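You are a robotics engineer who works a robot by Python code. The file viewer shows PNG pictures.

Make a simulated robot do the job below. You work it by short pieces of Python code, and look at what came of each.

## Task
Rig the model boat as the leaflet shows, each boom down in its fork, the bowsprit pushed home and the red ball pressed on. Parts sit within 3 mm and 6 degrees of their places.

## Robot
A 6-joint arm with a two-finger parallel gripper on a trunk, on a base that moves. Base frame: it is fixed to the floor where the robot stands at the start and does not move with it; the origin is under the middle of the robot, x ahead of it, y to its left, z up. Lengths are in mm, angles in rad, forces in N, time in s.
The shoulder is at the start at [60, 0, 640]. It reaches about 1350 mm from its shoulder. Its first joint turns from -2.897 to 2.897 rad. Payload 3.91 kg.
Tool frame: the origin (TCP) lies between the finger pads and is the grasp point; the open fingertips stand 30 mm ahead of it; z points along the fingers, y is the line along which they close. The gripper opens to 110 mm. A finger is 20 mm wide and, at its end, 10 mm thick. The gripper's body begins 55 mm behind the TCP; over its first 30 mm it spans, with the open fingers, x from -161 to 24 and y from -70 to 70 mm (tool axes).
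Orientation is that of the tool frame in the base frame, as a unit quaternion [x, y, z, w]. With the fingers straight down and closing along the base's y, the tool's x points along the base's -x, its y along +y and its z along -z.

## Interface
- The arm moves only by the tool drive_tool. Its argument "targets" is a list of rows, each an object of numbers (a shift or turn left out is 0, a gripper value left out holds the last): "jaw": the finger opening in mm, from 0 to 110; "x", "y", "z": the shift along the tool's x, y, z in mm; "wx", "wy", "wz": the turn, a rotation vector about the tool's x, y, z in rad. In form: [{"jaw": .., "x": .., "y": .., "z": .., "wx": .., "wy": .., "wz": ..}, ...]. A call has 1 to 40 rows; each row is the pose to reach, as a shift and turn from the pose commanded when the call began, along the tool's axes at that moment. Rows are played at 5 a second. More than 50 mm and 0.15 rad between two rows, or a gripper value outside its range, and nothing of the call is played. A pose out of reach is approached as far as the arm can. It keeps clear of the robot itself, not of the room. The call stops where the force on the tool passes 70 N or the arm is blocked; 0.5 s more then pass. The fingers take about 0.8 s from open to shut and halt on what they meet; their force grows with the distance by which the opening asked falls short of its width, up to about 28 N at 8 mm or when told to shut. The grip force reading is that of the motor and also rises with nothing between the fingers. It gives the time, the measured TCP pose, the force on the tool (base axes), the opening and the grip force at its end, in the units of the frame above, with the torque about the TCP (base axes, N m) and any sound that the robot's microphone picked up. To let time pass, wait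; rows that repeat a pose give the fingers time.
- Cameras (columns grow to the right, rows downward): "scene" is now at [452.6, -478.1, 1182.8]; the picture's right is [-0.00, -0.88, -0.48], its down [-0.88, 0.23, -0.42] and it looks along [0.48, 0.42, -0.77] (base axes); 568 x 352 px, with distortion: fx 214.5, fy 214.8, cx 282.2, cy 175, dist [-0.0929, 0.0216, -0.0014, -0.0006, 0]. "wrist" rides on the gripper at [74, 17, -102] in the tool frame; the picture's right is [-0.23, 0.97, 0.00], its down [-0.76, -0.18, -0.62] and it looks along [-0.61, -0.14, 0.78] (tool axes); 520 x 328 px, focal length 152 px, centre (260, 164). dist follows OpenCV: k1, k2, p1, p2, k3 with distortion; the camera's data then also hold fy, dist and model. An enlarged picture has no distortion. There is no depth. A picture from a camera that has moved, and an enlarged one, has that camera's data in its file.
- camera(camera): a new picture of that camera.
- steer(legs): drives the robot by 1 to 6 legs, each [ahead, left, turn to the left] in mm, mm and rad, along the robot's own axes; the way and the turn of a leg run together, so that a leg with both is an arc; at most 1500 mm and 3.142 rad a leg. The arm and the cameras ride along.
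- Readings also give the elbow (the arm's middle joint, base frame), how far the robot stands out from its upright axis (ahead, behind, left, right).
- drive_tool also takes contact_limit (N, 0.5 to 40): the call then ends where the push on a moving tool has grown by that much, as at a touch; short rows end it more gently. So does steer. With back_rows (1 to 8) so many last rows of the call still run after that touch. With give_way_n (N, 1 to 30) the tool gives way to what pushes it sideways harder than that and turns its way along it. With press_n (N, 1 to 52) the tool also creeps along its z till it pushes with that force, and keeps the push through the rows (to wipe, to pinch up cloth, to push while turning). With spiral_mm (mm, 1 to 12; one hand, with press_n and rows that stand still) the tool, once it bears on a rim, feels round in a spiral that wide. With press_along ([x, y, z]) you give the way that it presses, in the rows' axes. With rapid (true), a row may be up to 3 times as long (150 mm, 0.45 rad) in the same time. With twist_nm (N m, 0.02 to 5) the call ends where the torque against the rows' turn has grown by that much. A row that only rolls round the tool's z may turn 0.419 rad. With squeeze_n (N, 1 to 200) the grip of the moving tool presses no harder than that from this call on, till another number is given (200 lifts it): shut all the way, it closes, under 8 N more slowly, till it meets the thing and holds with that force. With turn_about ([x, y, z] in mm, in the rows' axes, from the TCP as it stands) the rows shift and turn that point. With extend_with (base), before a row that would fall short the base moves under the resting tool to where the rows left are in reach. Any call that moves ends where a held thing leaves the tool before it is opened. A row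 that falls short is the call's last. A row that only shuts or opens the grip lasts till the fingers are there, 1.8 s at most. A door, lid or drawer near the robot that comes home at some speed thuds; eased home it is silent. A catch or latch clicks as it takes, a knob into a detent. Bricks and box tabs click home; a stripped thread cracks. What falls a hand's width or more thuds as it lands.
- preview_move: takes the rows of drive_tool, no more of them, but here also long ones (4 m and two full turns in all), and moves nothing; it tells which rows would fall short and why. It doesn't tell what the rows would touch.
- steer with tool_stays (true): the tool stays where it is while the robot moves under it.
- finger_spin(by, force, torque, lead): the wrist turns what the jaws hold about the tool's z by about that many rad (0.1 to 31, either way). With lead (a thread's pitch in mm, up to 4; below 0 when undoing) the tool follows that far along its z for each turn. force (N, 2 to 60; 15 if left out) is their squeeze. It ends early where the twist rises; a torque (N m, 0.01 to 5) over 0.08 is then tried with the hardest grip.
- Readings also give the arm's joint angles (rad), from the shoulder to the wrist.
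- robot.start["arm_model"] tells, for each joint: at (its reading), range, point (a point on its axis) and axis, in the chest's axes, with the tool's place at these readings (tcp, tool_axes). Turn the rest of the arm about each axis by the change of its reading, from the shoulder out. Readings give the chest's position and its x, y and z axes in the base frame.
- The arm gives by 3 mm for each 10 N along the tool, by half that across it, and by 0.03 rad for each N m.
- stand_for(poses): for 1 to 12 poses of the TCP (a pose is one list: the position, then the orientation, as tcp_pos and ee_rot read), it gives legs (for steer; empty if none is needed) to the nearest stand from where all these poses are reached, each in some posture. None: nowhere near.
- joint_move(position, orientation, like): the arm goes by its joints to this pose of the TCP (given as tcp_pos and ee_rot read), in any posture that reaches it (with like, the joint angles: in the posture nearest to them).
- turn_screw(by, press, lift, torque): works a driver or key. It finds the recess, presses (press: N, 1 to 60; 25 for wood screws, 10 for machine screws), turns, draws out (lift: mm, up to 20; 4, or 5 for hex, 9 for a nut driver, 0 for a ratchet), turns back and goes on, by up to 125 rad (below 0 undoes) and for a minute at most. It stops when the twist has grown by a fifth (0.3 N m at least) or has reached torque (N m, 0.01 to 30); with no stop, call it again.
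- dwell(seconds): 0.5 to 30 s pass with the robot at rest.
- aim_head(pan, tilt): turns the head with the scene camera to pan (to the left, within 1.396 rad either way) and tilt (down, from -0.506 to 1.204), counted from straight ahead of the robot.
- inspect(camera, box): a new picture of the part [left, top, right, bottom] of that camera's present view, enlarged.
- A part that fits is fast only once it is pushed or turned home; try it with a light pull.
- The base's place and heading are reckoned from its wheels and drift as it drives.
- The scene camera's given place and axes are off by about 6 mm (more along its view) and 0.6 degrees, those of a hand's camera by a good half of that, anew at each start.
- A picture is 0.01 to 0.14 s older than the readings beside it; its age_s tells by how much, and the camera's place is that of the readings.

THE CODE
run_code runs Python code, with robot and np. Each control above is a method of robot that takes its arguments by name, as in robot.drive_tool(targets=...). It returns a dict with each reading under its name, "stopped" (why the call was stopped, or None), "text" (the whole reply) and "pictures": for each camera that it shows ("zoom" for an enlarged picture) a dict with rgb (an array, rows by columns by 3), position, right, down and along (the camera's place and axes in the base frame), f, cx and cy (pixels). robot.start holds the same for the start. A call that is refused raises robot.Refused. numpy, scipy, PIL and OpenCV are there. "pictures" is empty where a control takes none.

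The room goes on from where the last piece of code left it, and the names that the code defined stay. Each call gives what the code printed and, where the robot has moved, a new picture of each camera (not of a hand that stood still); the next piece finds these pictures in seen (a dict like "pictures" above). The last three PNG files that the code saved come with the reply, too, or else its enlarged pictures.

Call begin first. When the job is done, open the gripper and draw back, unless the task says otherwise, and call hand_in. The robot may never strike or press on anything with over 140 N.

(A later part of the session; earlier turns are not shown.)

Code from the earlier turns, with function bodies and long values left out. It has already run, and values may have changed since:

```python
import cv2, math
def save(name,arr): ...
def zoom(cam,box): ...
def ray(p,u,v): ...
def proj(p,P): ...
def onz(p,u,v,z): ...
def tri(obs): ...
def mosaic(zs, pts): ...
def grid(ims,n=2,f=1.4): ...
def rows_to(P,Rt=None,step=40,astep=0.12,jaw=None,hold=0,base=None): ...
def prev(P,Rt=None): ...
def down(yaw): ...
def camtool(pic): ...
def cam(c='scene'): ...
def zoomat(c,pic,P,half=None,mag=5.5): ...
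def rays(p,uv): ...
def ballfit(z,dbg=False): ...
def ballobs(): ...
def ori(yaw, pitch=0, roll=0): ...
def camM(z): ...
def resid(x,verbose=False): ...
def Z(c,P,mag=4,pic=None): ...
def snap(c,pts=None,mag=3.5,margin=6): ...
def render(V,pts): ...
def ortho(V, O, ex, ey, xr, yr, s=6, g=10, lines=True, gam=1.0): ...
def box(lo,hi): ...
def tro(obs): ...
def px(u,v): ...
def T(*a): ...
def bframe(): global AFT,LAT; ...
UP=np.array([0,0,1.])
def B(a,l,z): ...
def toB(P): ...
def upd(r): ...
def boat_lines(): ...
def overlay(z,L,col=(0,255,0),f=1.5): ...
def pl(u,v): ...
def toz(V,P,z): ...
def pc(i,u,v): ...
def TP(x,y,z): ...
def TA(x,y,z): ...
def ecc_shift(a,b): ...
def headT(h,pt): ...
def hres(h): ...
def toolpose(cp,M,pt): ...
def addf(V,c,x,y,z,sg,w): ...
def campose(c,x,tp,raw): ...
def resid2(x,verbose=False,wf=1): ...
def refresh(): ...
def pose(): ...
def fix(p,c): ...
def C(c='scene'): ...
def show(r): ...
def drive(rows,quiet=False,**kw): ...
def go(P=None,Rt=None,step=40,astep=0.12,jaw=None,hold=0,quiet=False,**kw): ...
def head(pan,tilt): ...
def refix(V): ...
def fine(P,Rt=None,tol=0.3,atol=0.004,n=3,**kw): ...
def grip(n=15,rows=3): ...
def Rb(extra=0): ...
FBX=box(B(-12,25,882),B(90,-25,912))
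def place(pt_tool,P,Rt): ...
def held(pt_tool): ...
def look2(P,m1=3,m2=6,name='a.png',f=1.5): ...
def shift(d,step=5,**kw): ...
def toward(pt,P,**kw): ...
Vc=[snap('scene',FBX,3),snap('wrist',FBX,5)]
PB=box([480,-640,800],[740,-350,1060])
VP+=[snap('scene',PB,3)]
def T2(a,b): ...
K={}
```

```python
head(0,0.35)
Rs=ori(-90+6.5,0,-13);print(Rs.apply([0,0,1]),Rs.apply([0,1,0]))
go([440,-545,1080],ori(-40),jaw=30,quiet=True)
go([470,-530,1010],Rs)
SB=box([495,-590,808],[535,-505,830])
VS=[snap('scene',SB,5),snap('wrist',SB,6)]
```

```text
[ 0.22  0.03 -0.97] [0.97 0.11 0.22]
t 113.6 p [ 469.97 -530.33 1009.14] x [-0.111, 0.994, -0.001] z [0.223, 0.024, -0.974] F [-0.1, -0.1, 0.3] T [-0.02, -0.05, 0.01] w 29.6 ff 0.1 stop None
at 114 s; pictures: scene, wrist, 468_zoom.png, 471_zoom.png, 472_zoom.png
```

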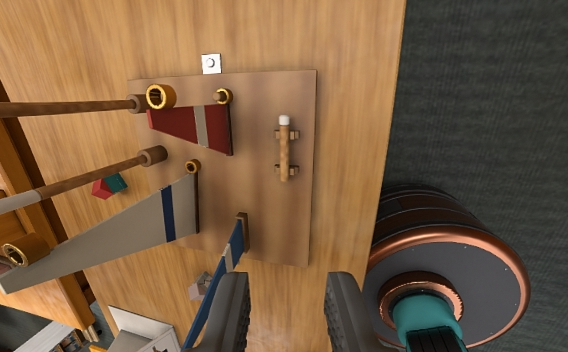

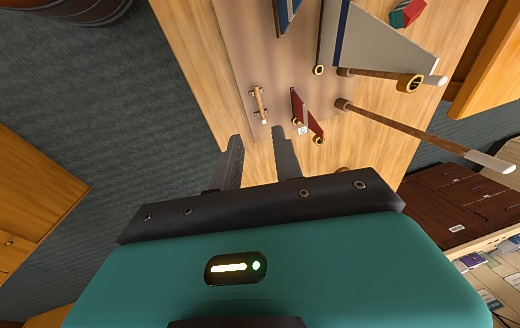

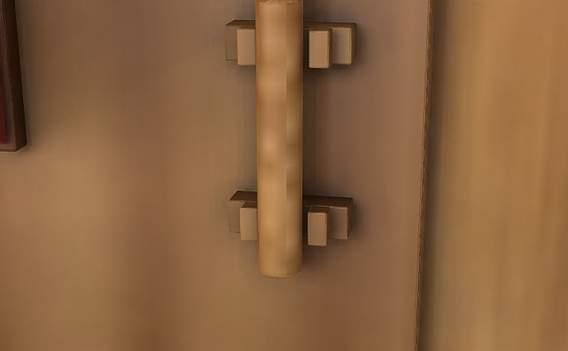

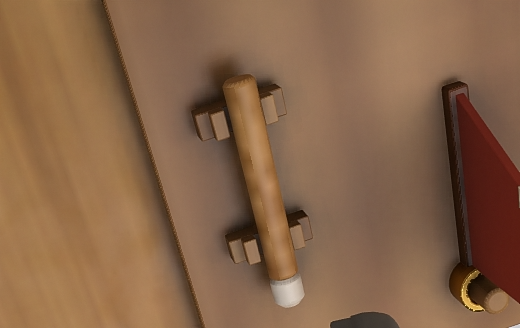

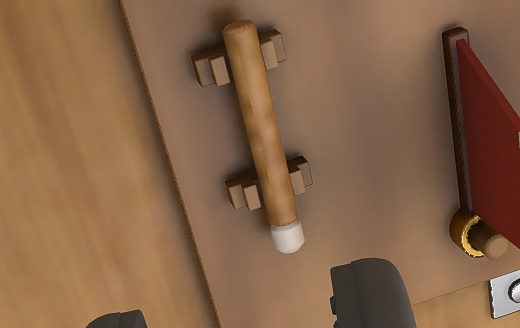

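```python
go([496,-540,905],Rs,step=25)
VS+=[snap('scene',SB,4),snap('wrist',SB,6)]
sa=math.radians(-6.5);SA=np.array([math.sin(sa),math.cos(sa),0]);SL=np.array([-math.cos(sa),math.sin(sa),0]);SO=np.array([514.5,-546,823.])
save('a.png',grid([ortho(v,SO,SA,SL,(-42,42),(-18,18),10,5) for v in VS+[VP[0],VP[2]]],2,1))
for v in VS+[VP[0],VP[2]]:
    d=v[0]['position']-SO;print(d@SA,d@SL,d[2])
```

```text
t 115.0 p [ 495.47 -539.32  906.27] x [-0.113, 0.994, -0.0] z [0.222, 0.025, -0.975] F [0.3, -0.1, 0.8] T [0.0, -0.01, 0.02] w 29.6 ff 0.0 stop None
-52.75915876231937 48.05718523641959 220.1144598486294
94.24864737243665 47.46930623259295 291.7289361210926
-64.60896976682771 23.541397210289762 117.21341883530852
82.36141054867366 23.156538742446916 188.90604796782782
113.62480474113802 -43.290615765148125 342.2576521343242
-48.31736555985175 24.863891904684472 347.78334804185897
at 115 s; pictures: scene, wrist, a.png
```

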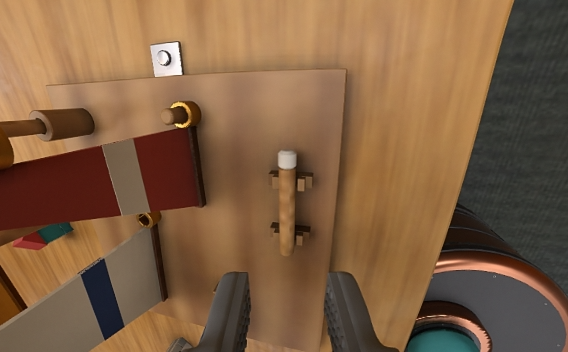

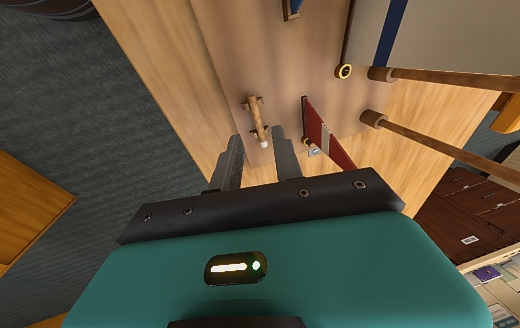

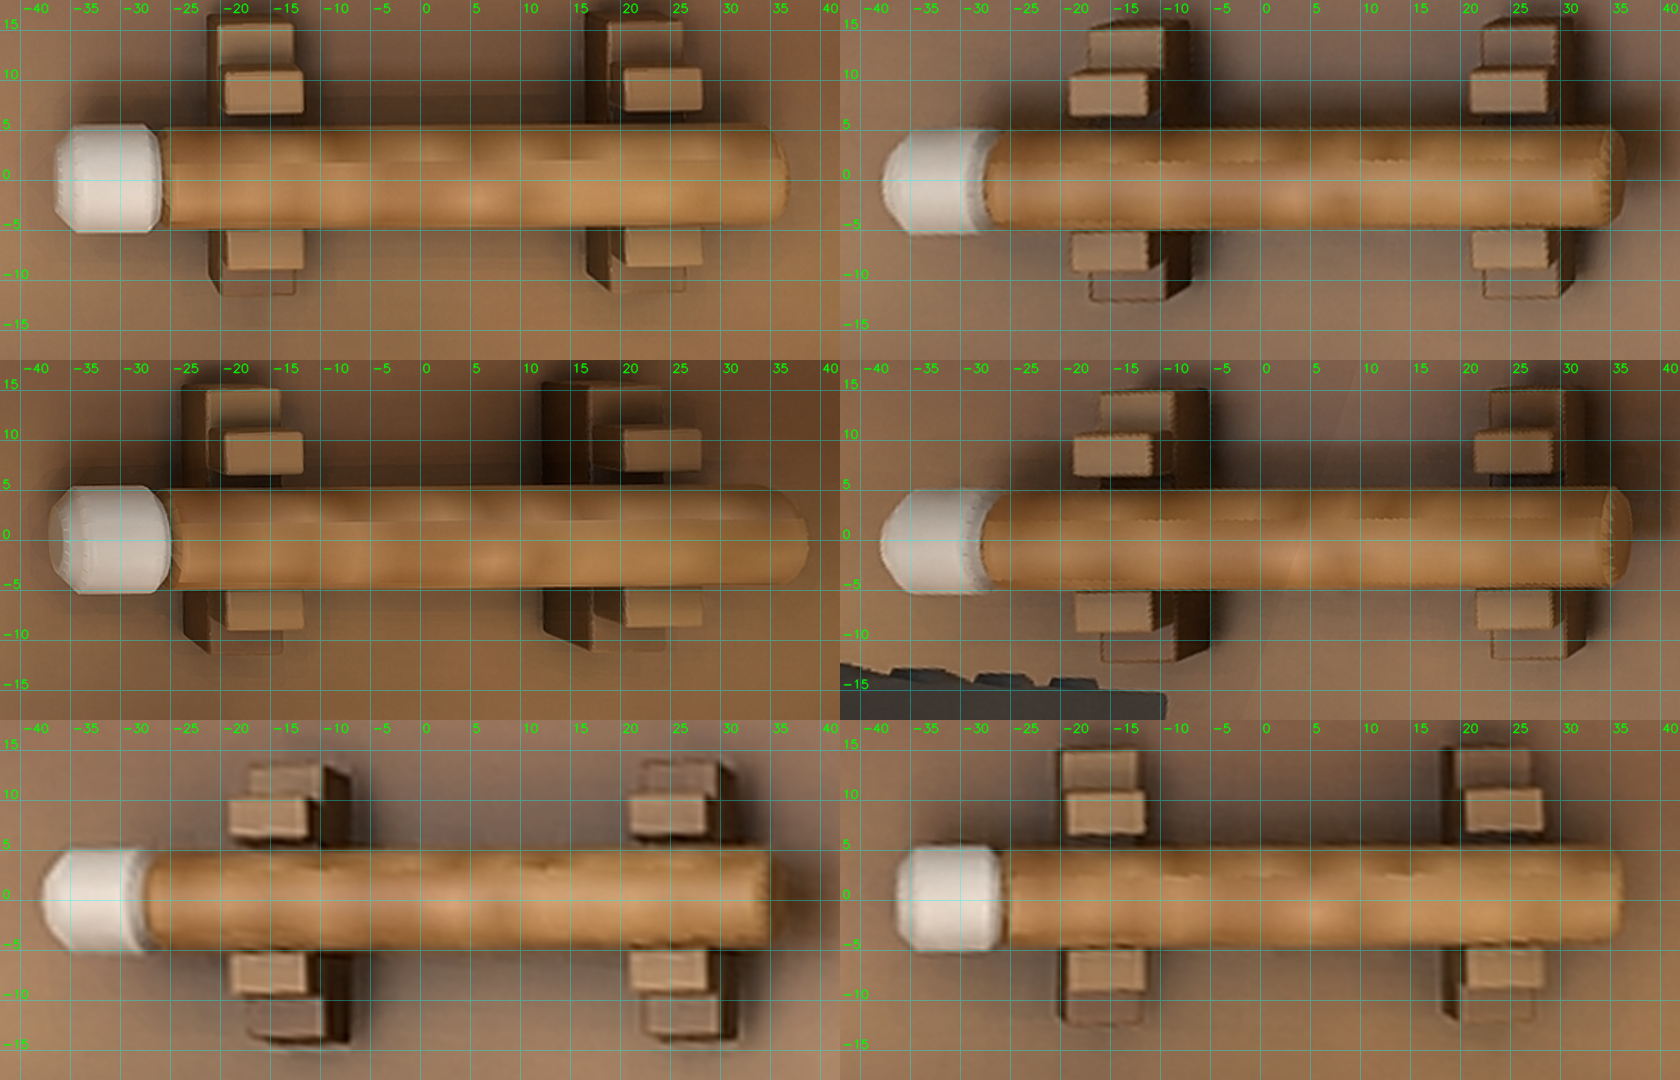

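```python
SG=SO+1.5*SA+0.2*SL+[0,0,-0.5]
Pg=place([0,0,23],SG,Rs)
go(Pg-Rs.apply([0,0,22]),Rs,step=15,jaw=21)
go(Pg,Rs,step=5,contact_limit=4)
print(Rs.inv().apply(SG-pose()[0]))
zs=look2([SG,SG],2.5,4)
```

```text
t 116.0 p [ 504.43 -546.08  865.45] x [-0.122, 0.993, 0.004] z [0.229, 0.032, -0.973] F [-0.3, -0.1, 0.9] T [-0.01, 0.01, 0.02] w 20.6 ff 0.0 stop None
t 117.5 p [ 509.05 -544.97  845.42] x [-0.113, 0.994, -0.005] z [0.221, 0.02, -0.975] F [-0.2, -0.1, -0.4] T [0.01, -0.01, -0.01] w 20.6 ff 0.0 stop None
[-0.15 -0.19 23.48]
at 118 s; pictures: scene, wrist, a.png
```

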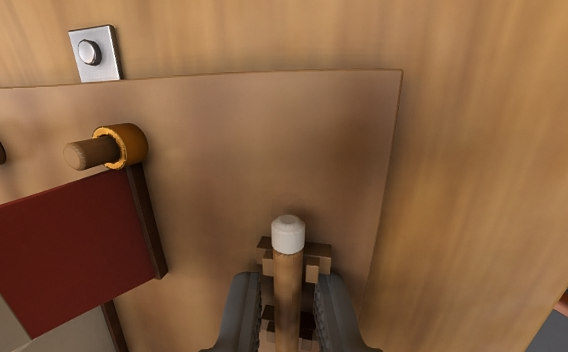

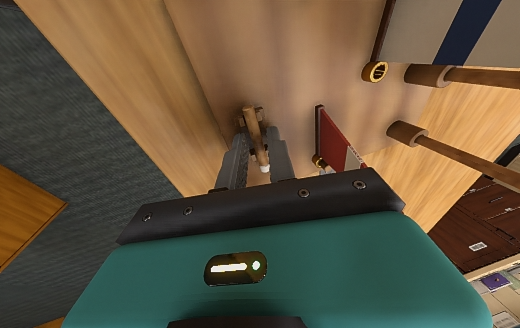

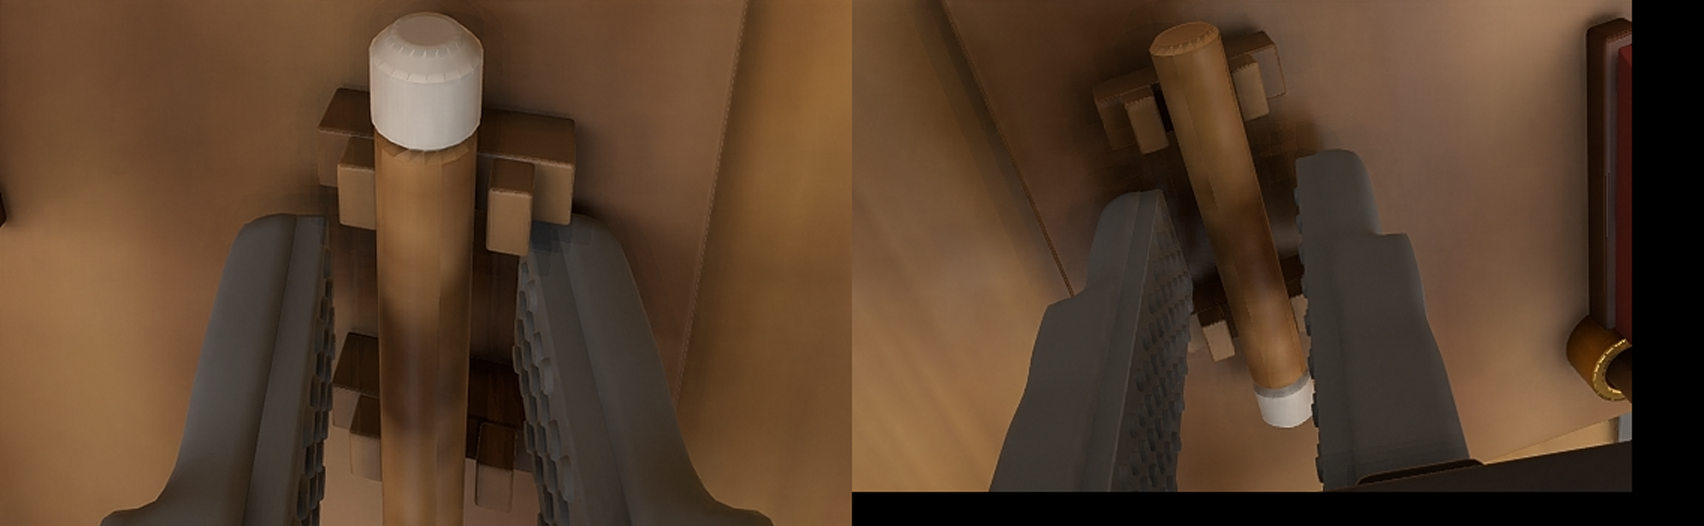

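```python
grip(18)
SPR=[pose()[1].inv().apply(SO+a_*SA+0.2*SL+[0,0,-0.5]-pose()[0]) for a_ in (-36.3,35.7)];print(SPR)
shift([0,0,14],step=5,contact_limit=6)
shift([-40,0,150],step=30)
HB=np.array([TP(x,y,z) for x in(-42,40) for y in (-10,10) for z in (15,32)])
VH=[snap('scene',HB,3),snap('wrist',HB,6)]
save('a.png',grid([ortho(v,TP(0,0,23.4),TA(1,0,0),TA(0,-1,0),(-45,45),(-12,12),16,5) for v in VH],1,1))
```

```text
t 118.9 p [ 509.31 -544.77  845.15] x [-0.113, 0.994, -0.002] z [0.218, 0.023, -0.976] F [-0.15, 0.0, 0.06] T [0.0, -0.04, 0.02] w 8.8 ff 18.8 stop None
[array([-38.07,  -0.27,  23.22]), array([33.93, -0.25, 23.11])]
t 120.0 p [ 509.51 -545.28  859.33] x [-0.113, 0.994, -0.002] z [0.218, 0.023, -0.976] F [0.0, -0.3, -0.2] T [-0.02, -0.01, -0.03] w 8.8 ff 18.4 stop None
t 121.7 p [ 468.75 -544.19 1009.5 ] x [-0.113, 0.994, -0.002] z [0.218, 0.023, -0.976] F [-0.5, 0.3, -0.7] T [0.0, -0.01, -0.02] w 8.8 ff 19.2 stop None
at 122 s; pictures: scene, wrist, a.png
```

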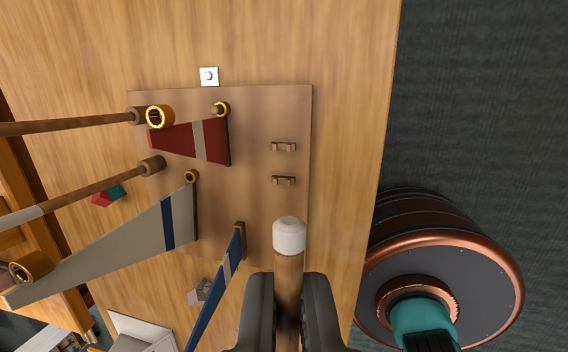

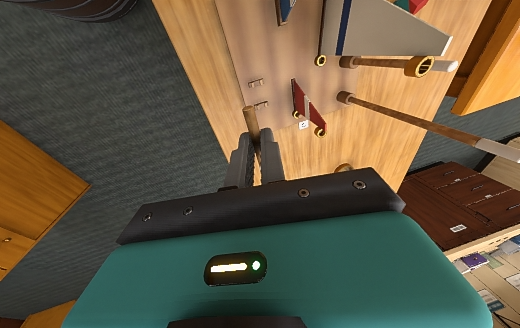

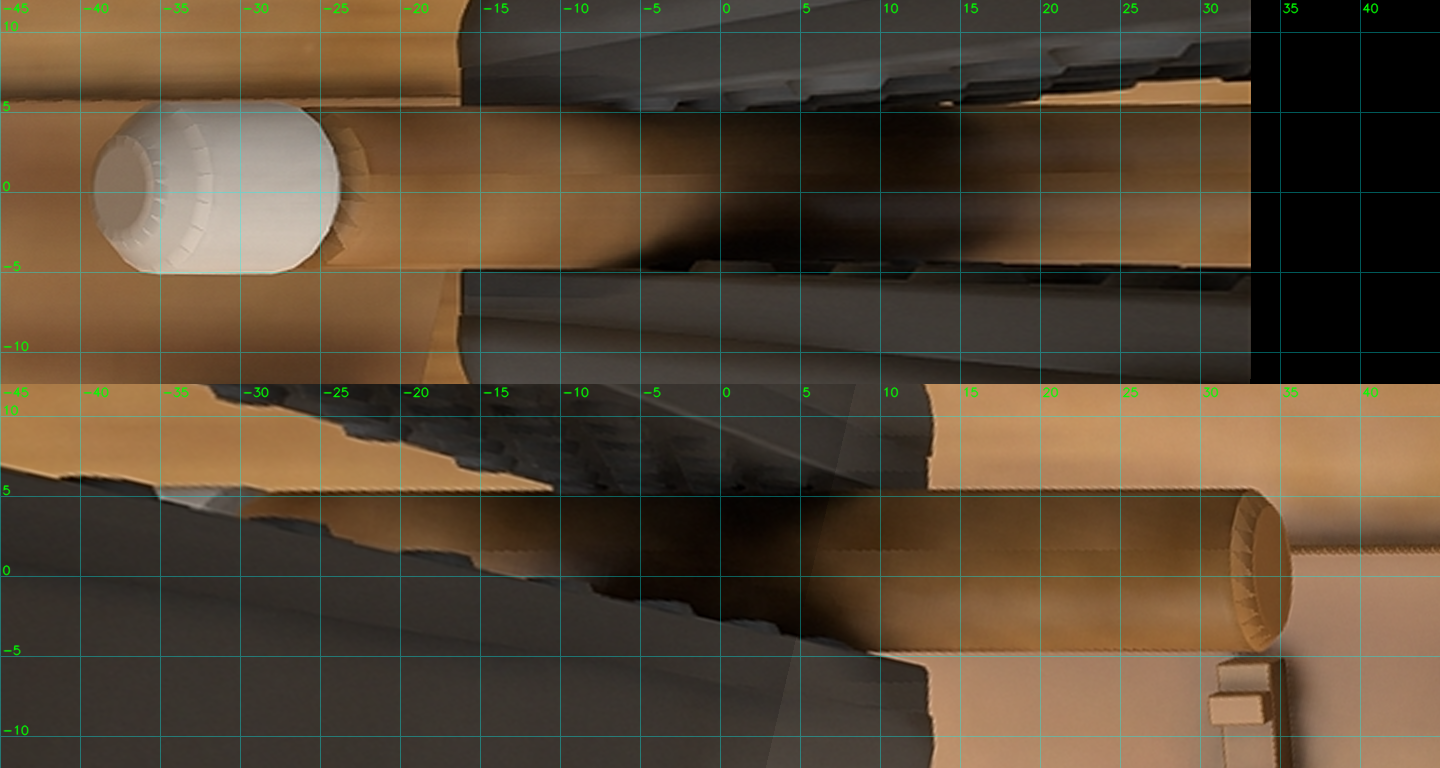

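```python
sp=[34.3,-0.35,23.3]
go([420,-400,1030],ori(-90),step=35,quiet=True)
go(B(-60,0,1000),Rb(),step=35)
SLB=box(B(-108,10,878),B(-68,-10,900))
VL=[snap('scene',SLB,6)]
go(B(-135,0,975),Rb(),step=25)
VL+=[snap('scene',SLB,6)];VLw=snap('wrist',np.vstack([SLB,box(B(-10,10,900),B(10,-10,912))]),6)
go(B(-135,25,950),Rb(),step=25)
VL+=[snap('scene',SLB,6)]
save('a.png',np.vstack([np.hstack([ortho(v,B(-105.5,0,0),-LAT,UP,(-15,15),(875,905),16,5) for v in VL]),ortho(VL[0],B(0,0,890),AFT,LAT,(-120,-30),(-12,12),16,5),ortho(VLw,B(0,0,890),AFT,LAT,(-120,-30),(-12,12),16,5)]))
for v in VL+[VLw]: print(toB(v[0]['position']))
```

```text
t 126.9 p [ 460.09   22.69 1001.6 ] x [0.167, 0.986, 0.003] z [-0.0, 0.003, -1.0] F [0.4, 0.1, -0.2] T [-0.02, 0.02, 0.02] w 8.8 ff 19.1 stop None
t 128.3 p [446.15 -51.78 975.12] x [0.168, 0.986, 0.0] z [-0.002, 0.001, -1.0] F [-0.5, 1.1, 0.4] T [0.0, 0.01, -0.01] w 8.8 ff 18.6 stop None
t 129.3 p [423.71 -46.81 949.82] x [0.176, 0.984, -0.002] z [0.005, -0.003, -1.0] F [-0.2, 0.3, 0.1] T [0.02, -0.01, 0.02] w 8.8 ff 18.9 stop None
[-133.81   -2.35 1035.66]
[-209.48   -1.3  1009.35]
[-208.33   22.55  984.26]
[ -62.52  -17.4  1079.22]
at 129 s; pictures: scene, wrist, a.png
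```

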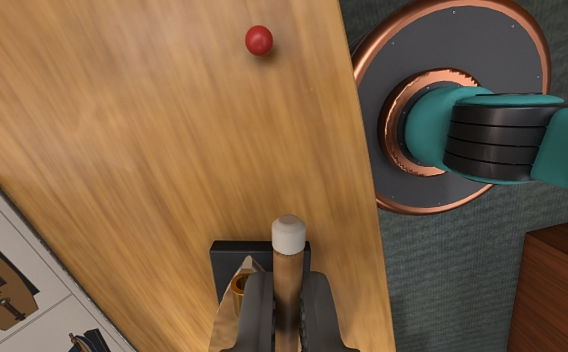

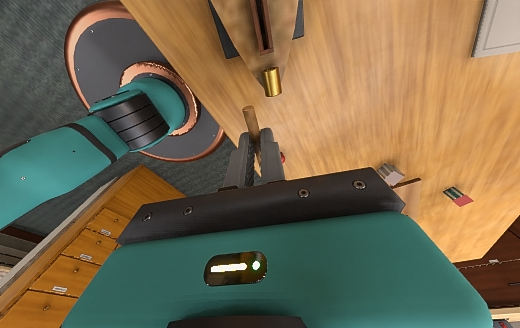

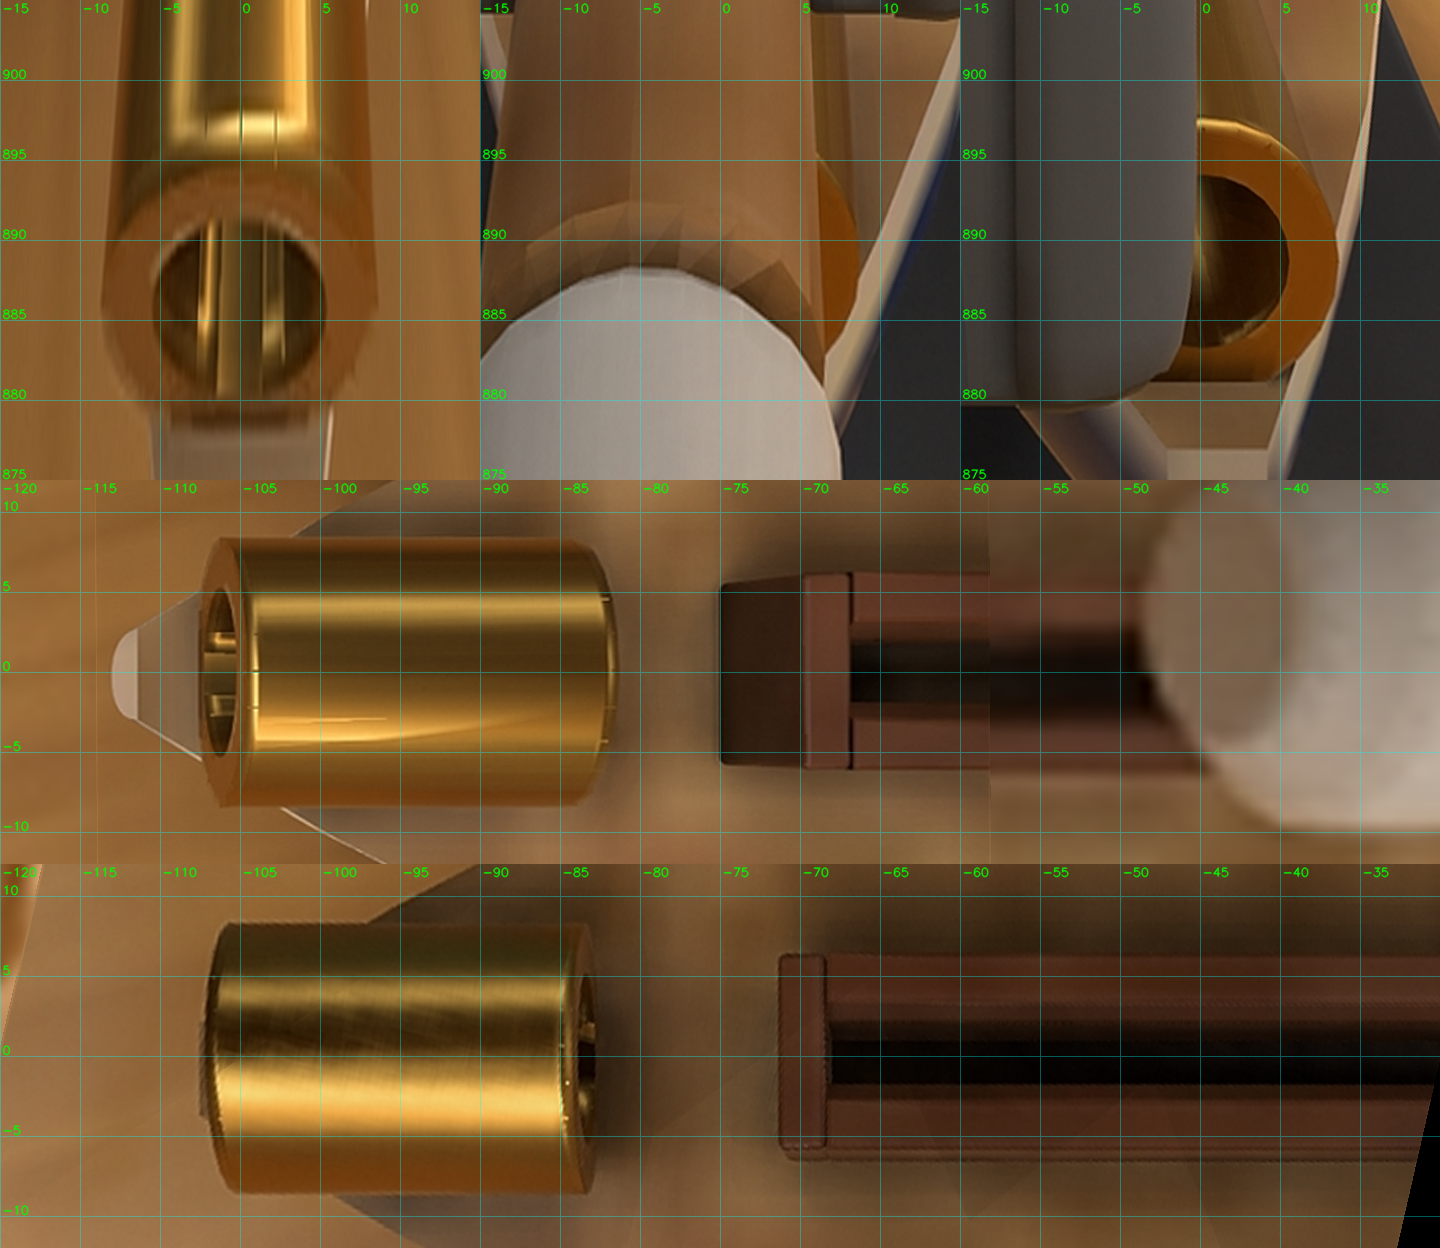

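```python
SZ=889.4
go(place(sp,B(-122,0,SZ+25),Rb()),Rb(),step=20,quiet=True)
go(place(sp,B(-116,0,SZ),Rb()),Rb(),step=8,contact_limit=4)
go(place(sp,B(-109,0,SZ),Rb()),Rb(),step=3,contact_limit=3,hold=1)
print(held(sp),held([-37.7,-0.35,23.3]))
Vw=snap('wrist',SLB,6)
save('a.png',ortho(Vw,B(0,0,SZ),AFT,LAT,(-140,-65),(-12,12),16,5))
```

```text
t 131.6 p [446.57 -65.51 912.86] x [0.167, 0.986, -0.003] z [0.002, -0.004, -1.0] F [0.0, -0.4, 0.0] T [0.0, 0.01, 0.01] w 8.8 ff 19.6 stop None
t 132.7 p [446.22 -59.26 912.9 ] x [0.176, 0.984, 0.005] z [0.003, 0.005, -1.0] F [0.3, -0.7, -0.2] T [0.0, -0.01, 0.0] w 8.8 ff 18.8 stop None
[-109.      0.07  889.77] [-181.      0.47  889.4 ]
at 133 s; pictures: scene, wrist, a.png
```

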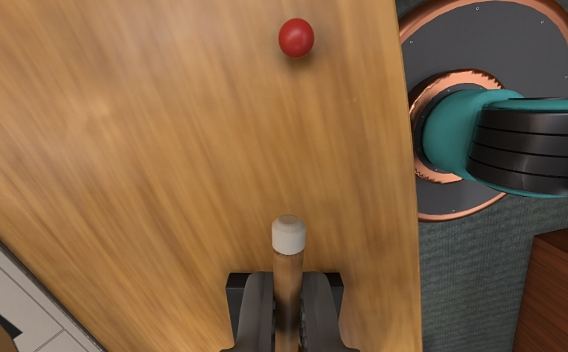

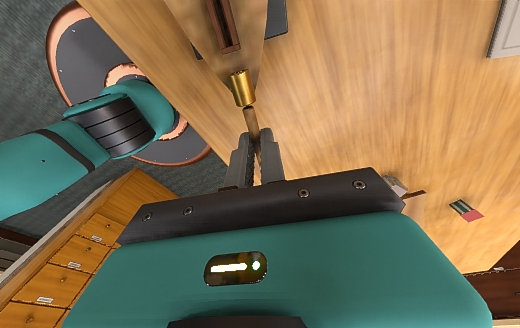

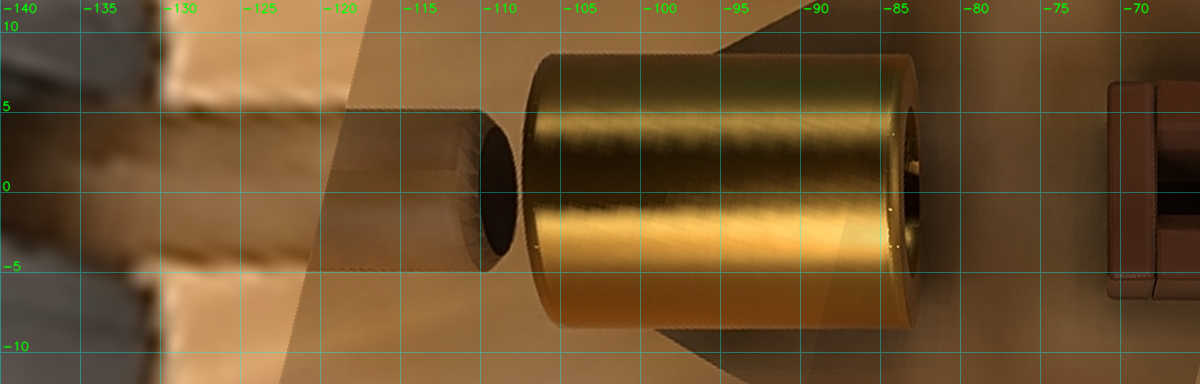

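```python
r=shift(AFT*9+[0,0,-0.2],step=1,contact_limit=2.5);print(held(sp))
if not r['stopped']:
    r=shift(AFT*11,step=1.2,contact_limit=2.5,hold=2);print(held(sp))
Vw=snap('wrist',box(B(-135,10,878),B(-60,-10,900)),5)
save('a.png',ortho(Vw,B(0,0,SZ),AFT,LAT,(-140,-65),(-12,12),16,5))
```

```text
t 134.8 p [446.67 -54.67 911.89] x [0.176, 0.984, 0.005] z [0.003, 0.005, -1.0] F [-0.2, 0.5, -0.5] T [0.01, -0.02, 0.04] w 8.8 ff 18.5 stop stopped in row 8: the force on the tool changed by as much as was asked; the commanded pose now lies on the row's line, as far along as the tool got
[-104.4     0.38  888.76]
at 135 s; pictures: scene, wrist, a.png
```

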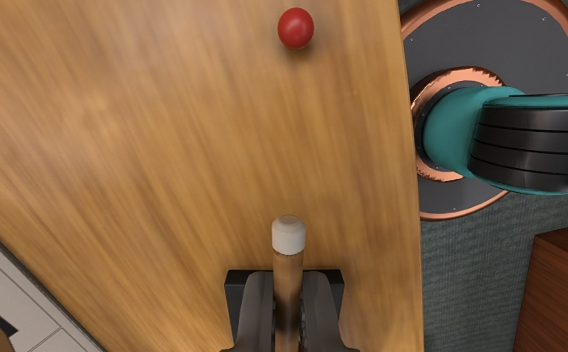

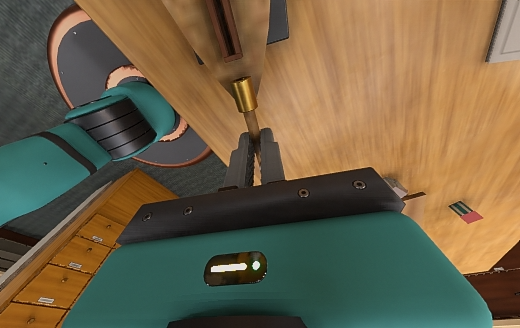

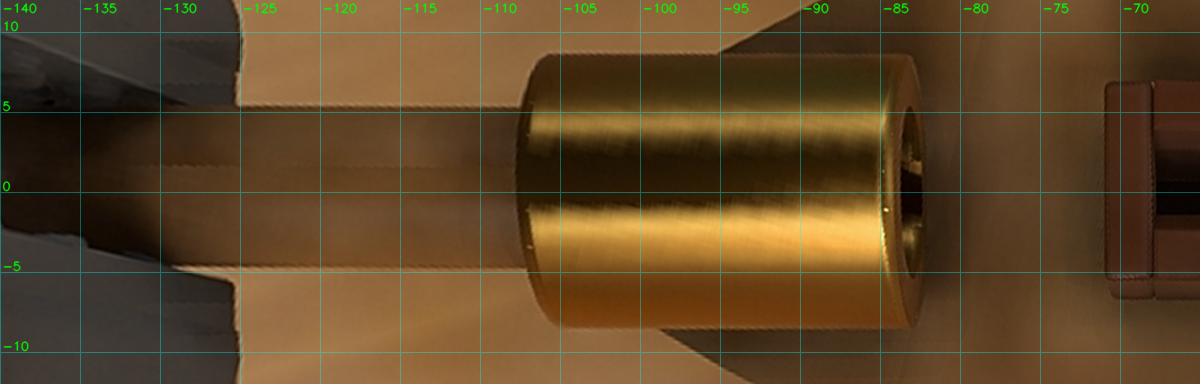

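```python
r=shift(UP*0.6-0.3*LAT,step=1,hold=2);print(held(sp))
r=shift(AFT*7,step=0.7,contact_limit=3,hold=2);print(held(sp))
Vw=snap('wrist',box(B(-135,10,878),B(-60,-10,900)),5)
save('a.png',ortho(Vw,B(0,0,SZ),AFT,LAT,(-140,-65),(-12,12),16,5))
```

```text
t 135.5 p [446.68 -54.64 912.03] x [0.176, 0.984, 0.003] z [0.003, 0.003, -1.0] F [0.26, 0.09, -2.78] T [-0.08, -0.01, -0.05] w 8.8 ff 18.9 stop None
[-104.42    0.36  888.83]
t 136.7 p [447.02 -54.27 911.95] x [0.176, 0.984, 0.005] z [0.003, 0.004, -1.0] F [-0.2, -0.3, 0.1] T [-0.01, 0.01, 0.03] w 8.8 ff 18.8 stop stopped in row 3: the force on the tool changed by as much as was asked; the commanded pose now lies on the row's line, as far along as the tool got
[-103.97    0.12  888.81]
at 137 s; pictures: scene, wrist, a.png
```

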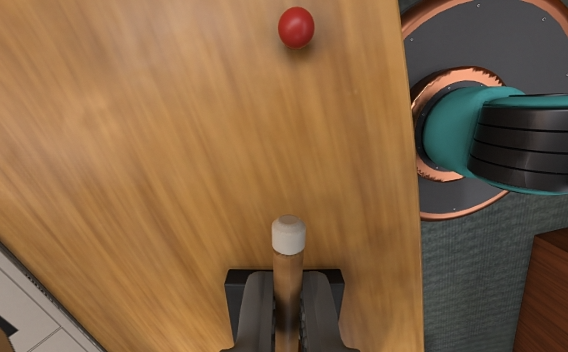

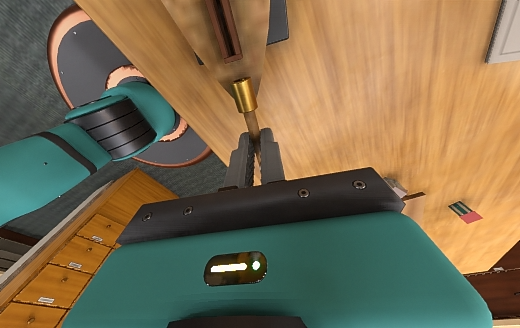

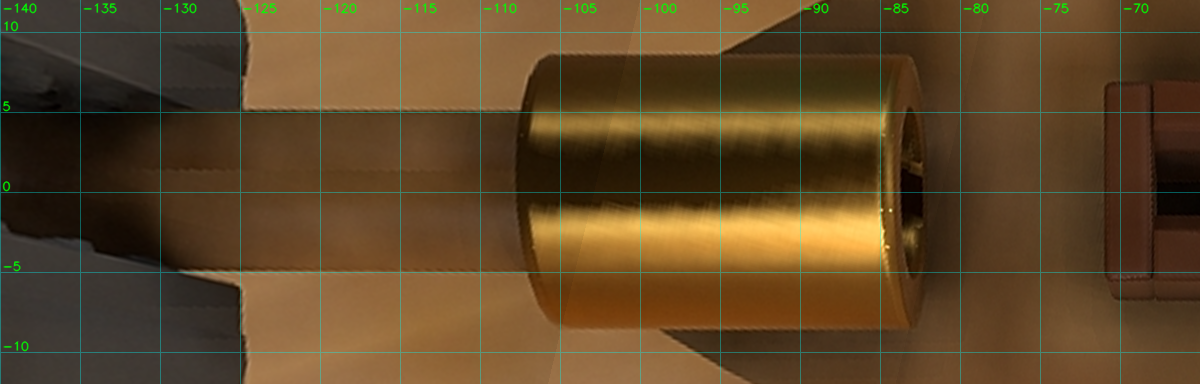

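```python
r=shift(-UP*0.3,step=1,hold=2);print(held(sp))
r=shift(AFT*7,step=0.7,contact_limit=3,hold=2);print(held(sp))
Vw=snap('wrist',box(B(-135,10,878),B(-60,-10,900)),5)
save('a.png',ortho(Vw,B(0,0,SZ),AFT,LAT,(-140,-65),(-12,12),16,5))
```

```text
t 137.3 p [446.95 -54.23 912.03] x [0.176, 0.984, 0.003] z [0.003, 0.002, -1.0] F [-0.62, -0.16, -2.76] T [-0.11, 0.01, 0.03] w 8.8 ff 18.6 stop None
[-103.98    0.18  888.82]
t 139.0 p [447.52 -51.77 911.97] x [0.176, 0.984, 0.005] z [0.003, 0.004, -1.0] F [-0.2, -0.4, -0.8] T [-0.04, -0.02, 0.0] w 8.8 ff 18.9 stop stopped in row 6: the force on the tool changed by as much as was asked; the commanded pose now lies on the row's line, as far along as the tool got
[-101.41    0.06  888.83]
at 139 s; pictures: scene, wrist, a.png
```

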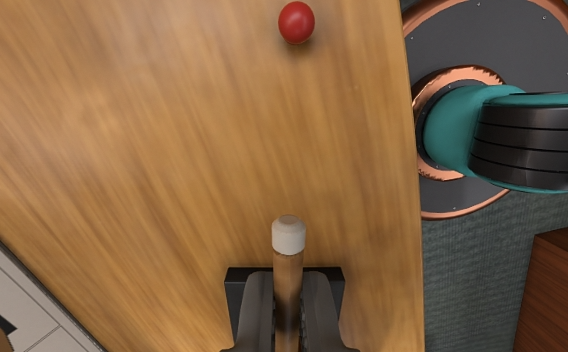

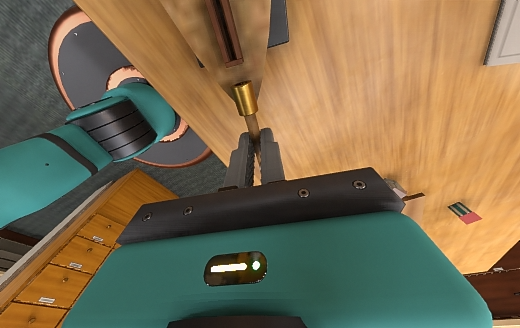

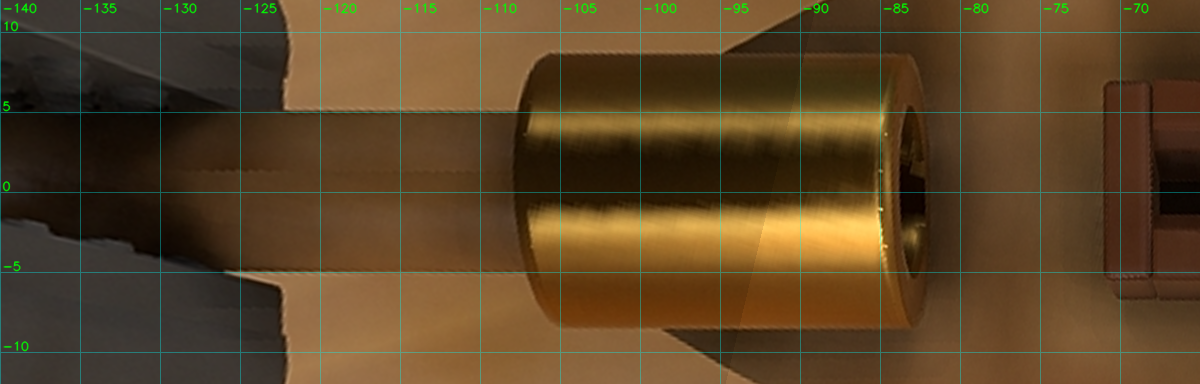

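```python
r=shift(-UP*0.8,step=1,hold=3);print(held(sp))
if r['mean force'][2]<-1: r=shift(-UP*0.5,step=1,hold=3);print(held(sp))
r=shift(AFT*7,step=0.7,contact_limit=3,hold=2);print(held(sp))
Vw=snap('wrist',box(B(-135,10,878),B(-60,-10,900)),5)
save('a.png',ortho(Vw,B(0,0,SZ),AFT,LAT,(-140,-65),(-12,12),16,5))
```

```text
t 139.9 p [447.44 -51.86 912.  ] x [0.176, 0.984, 0.005] z [0.003, 0.005, -1.0] F [0.34, 0.09, -0.37] T [-0.03, 0.01, 0.02] w 8.8 ff 18.6 stop None
[-101.5     0.11  888.88]
t 142.5 p [448.83 -44.95 911.82] x [0.176, 0.984, 0.005] z [0.003, 0.005, -1.0] F [-0.24, 0.07, -0.09] T [0.0, -0.02, 0.01] w 8.8 ff 18.9 stop None
[-94.45  -0.09 888.71]
at 143 s; pictures: scene, wrist, a.png
```

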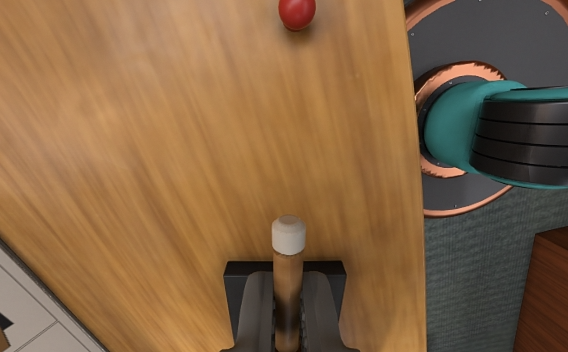

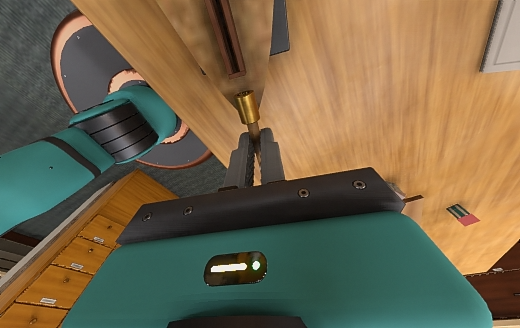

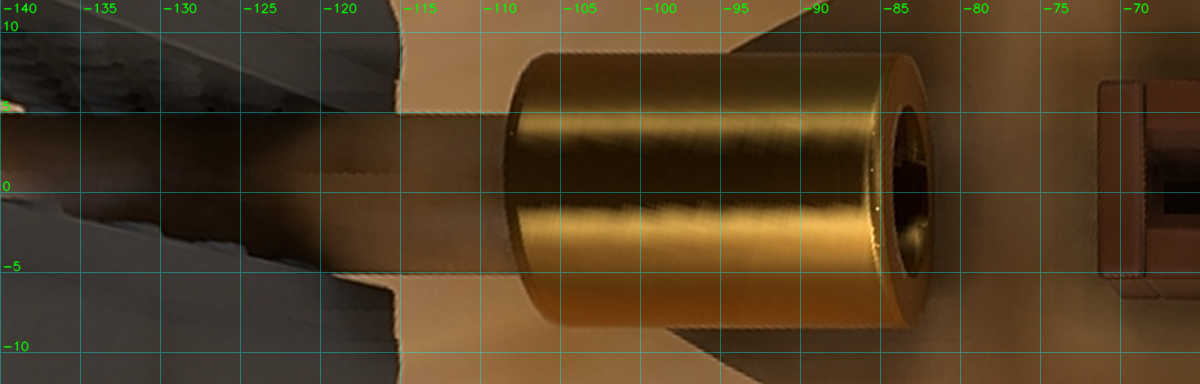

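```python
r=shift(AFT*9,step=0.9,contact_limit=3,hold=2);print(held(sp))
if not r['stopped']:
    drive([{'jaw':13},{'jaw':17},{'jaw':17}])
    shift(-AFT*16,step=4,hold=1);print(held(sp))
Vw=snap('wrist',box(B(-135,10,878),B(-60,-10,900)),5)
save('a.png',ortho(Vw,B(0,0,SZ),AFT,LAT,(-140,-65),(-12,12),16,5))
```

```text
t 145.1 p [450.48 -36.45 911.78] x [0.175, 0.985, 0.005] z [0.003, 0.005, -1.0] F [-0.65, -0.5, -0.22] T [0.0, 0.02, 0.05] w 8.8 ff 19.6 stop None
[-85.81  -0.23 888.65]
t 146.1 p [450.47 -36.15 911.84] x [0.175, 0.985, 0.004] z [0.001, 0.004, -1.0] F [-0.16, -0.15, -0.05] T [0.02, 0.03, -0.04] w 16.9 ff 0.1 stop None
t 147.3 p [448.39 -52.02 911.92] x [0.175, 0.985, 0.006] z [0.001, 0.005, -1.0] F [0.6, -0.7, -0.7] T [-0.01, 0.0, 0.0] w 16.9 ff 0.0 stop None
[-101.5    -0.77  888.81]
at 147 s; pictures: scene, wrist, a.png
```

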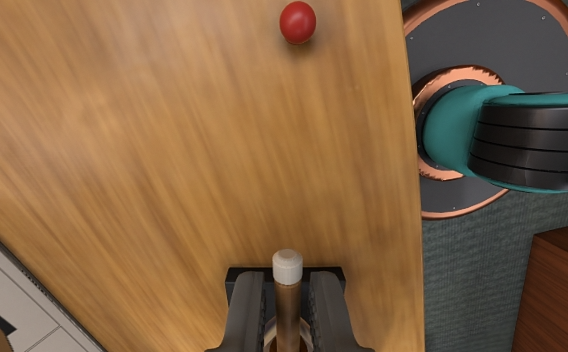

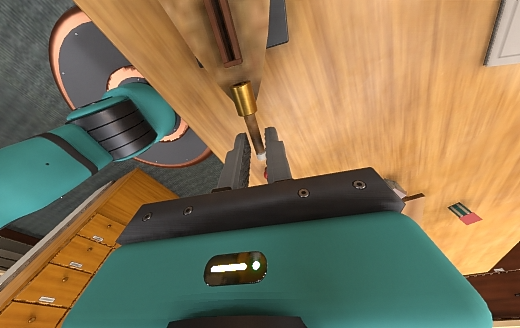

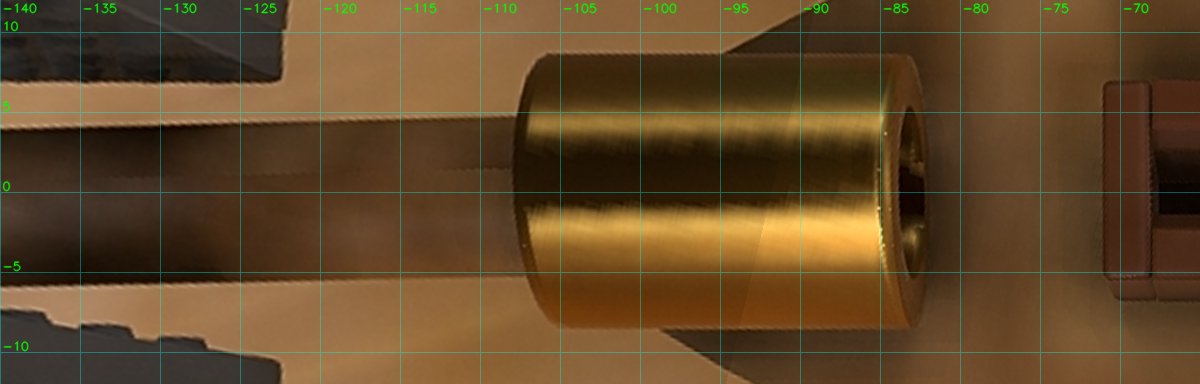

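```python
go(B(-175,0,910.5),None,step=8)
drive([{'jaw':0}]*3,squeeze_n=10)
r=toward([10,0,0],B(-146,0,910.5),step=1.5,contact_limit=3);print(held([10,0,0]))
if not r['stopped']:
    r=toward([10,0,0],B(-141.5,0,910.5),step=0.5,contact_limit=3,hold=2);print(held([10,0,0]))
Vw=snap('wrist',box(B(-150,10,878),B(-60,-10,900)),5)
save('a.png',ortho(Vw,B(0,0,SZ),AFT,LAT,(-155,-60),(-12,12),16,5))
```

```text
t 148.8 p [440.05 -90.6  911.15] x [0.174, 0.985, 0.006] z [0.001, 0.006, -1.0] F [-0.7, 0.5, 0.5] T [-0.03, 0.02, 0.0] w 16.9 ff 0.0 stop None
t 150.3 p [439.86 -90.52 911.28] x [0.174, 0.985, 0.005] z [-0.002, 0.005, -1.0] F [-0.14, -0.02, -0.03] T [-0.03, -0.04, 0.03] w 0.0 ff 8.2 stop None
t 153.4 p [444.54 -71.92 909.76] x [0.174, 0.985, 0.005] z [-0.002, 0.005, -1.0] F [-0.2, 0.6, -0.1] T [-0.01, -0.03, -0.01] w 0.0 ff 8.5 stop None
[-146.19   -0.58  909.8 ]
t 155.7 p [444.54 -69.24 910.02] x [0.174, 0.985, 0.004] z [-0.002, 0.005, -1.0] F [-1.0, -0.9, -0.2] T [-0.04, 0.01, 0.02] w 0.0 ff 8.5 stop stopped in row 9: the force on the tool changed by as much as was asked; the commanded pose now lies on the row's line, as far along as the tool got
[-143.54   -0.12  910.06]
at 156 s; pictures: scene, wrist, a.png
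```

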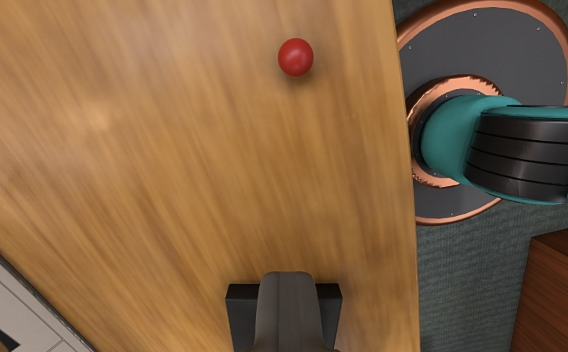

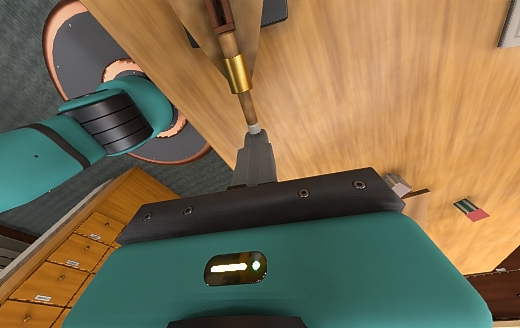

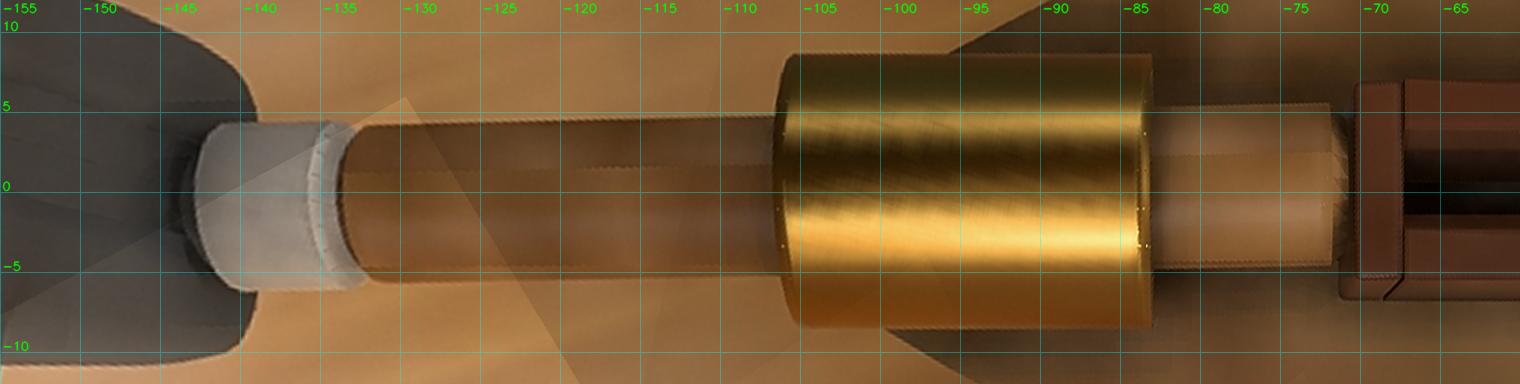

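```python
shift(-AFT*15,step=5,quiet=True)
shift([0,0,100],step=30,jaw=30,quiet=True)
go([450,-350,1140],down(-90),quiet=True)
prev([693,-574,1190],down(-90))
go([640,-560,1130],down(-90))
MB=np.vstack([box([680,-590,808],[708,-560,1062])])
VM=[snap('scene',MB,4),snap('wrist',MB,6)]
go([693,-560,1120],down(-90))
VM+=[snap('scene',MB,4),snap('wrist',MB,6)]
MT=np.array([693.4,-574.4,1058.3])
save('a.png',np.vstack([np.hstack([ortho(v,[MT[0],MT[1],z_],[1,0,0],[0,1,0],(-15,15),(-15,15),13,5) for v in VM]) for z_ in (1058.3,830)]))
for v in VM: print(v[0]['position']-MT)
```

```text
would fall short: row 4 (row 4: joint 5 at its end (1 is at the shoulder); short by 19.0 mm and 0.0 rad; no clear posture reaches the last pose from here; it does with the base 200.0 mm ahead and 0.0 to the left; it does with the tool turned by [-0.367, -0.367, 0.0] rad about the base axes; with extend_with the robot looks for a place from which the rows are in reach)
t 162.5 p [ 638.39 -559.8  1130.38] x [0.005, 1.0, -0.006] z [-0.0, -0.006, -1.0] F [-0.4, 0.0, -0.4] T [-0.01, -0.03, 0.04] w 29.9 ff 0.2 stop None
t 163.9 p [ 693.62 -559.27 1119.95] x [-0.004, 1.0, -0.005] z [-0.001, -0.005, -1.0] F [-0.2, 0.1, -0.7] T [-0.01, -0.01, -0.01] w 29.9 ff 0.0 stop None
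[-53.   -58.63 106.74]
[-35.96  88.61 175.8 ]
[  2.88 -58.11  96.24]
[ 18.73  89.21 165.41]
at 164 s; pictures: scene, wrist, a.png
```

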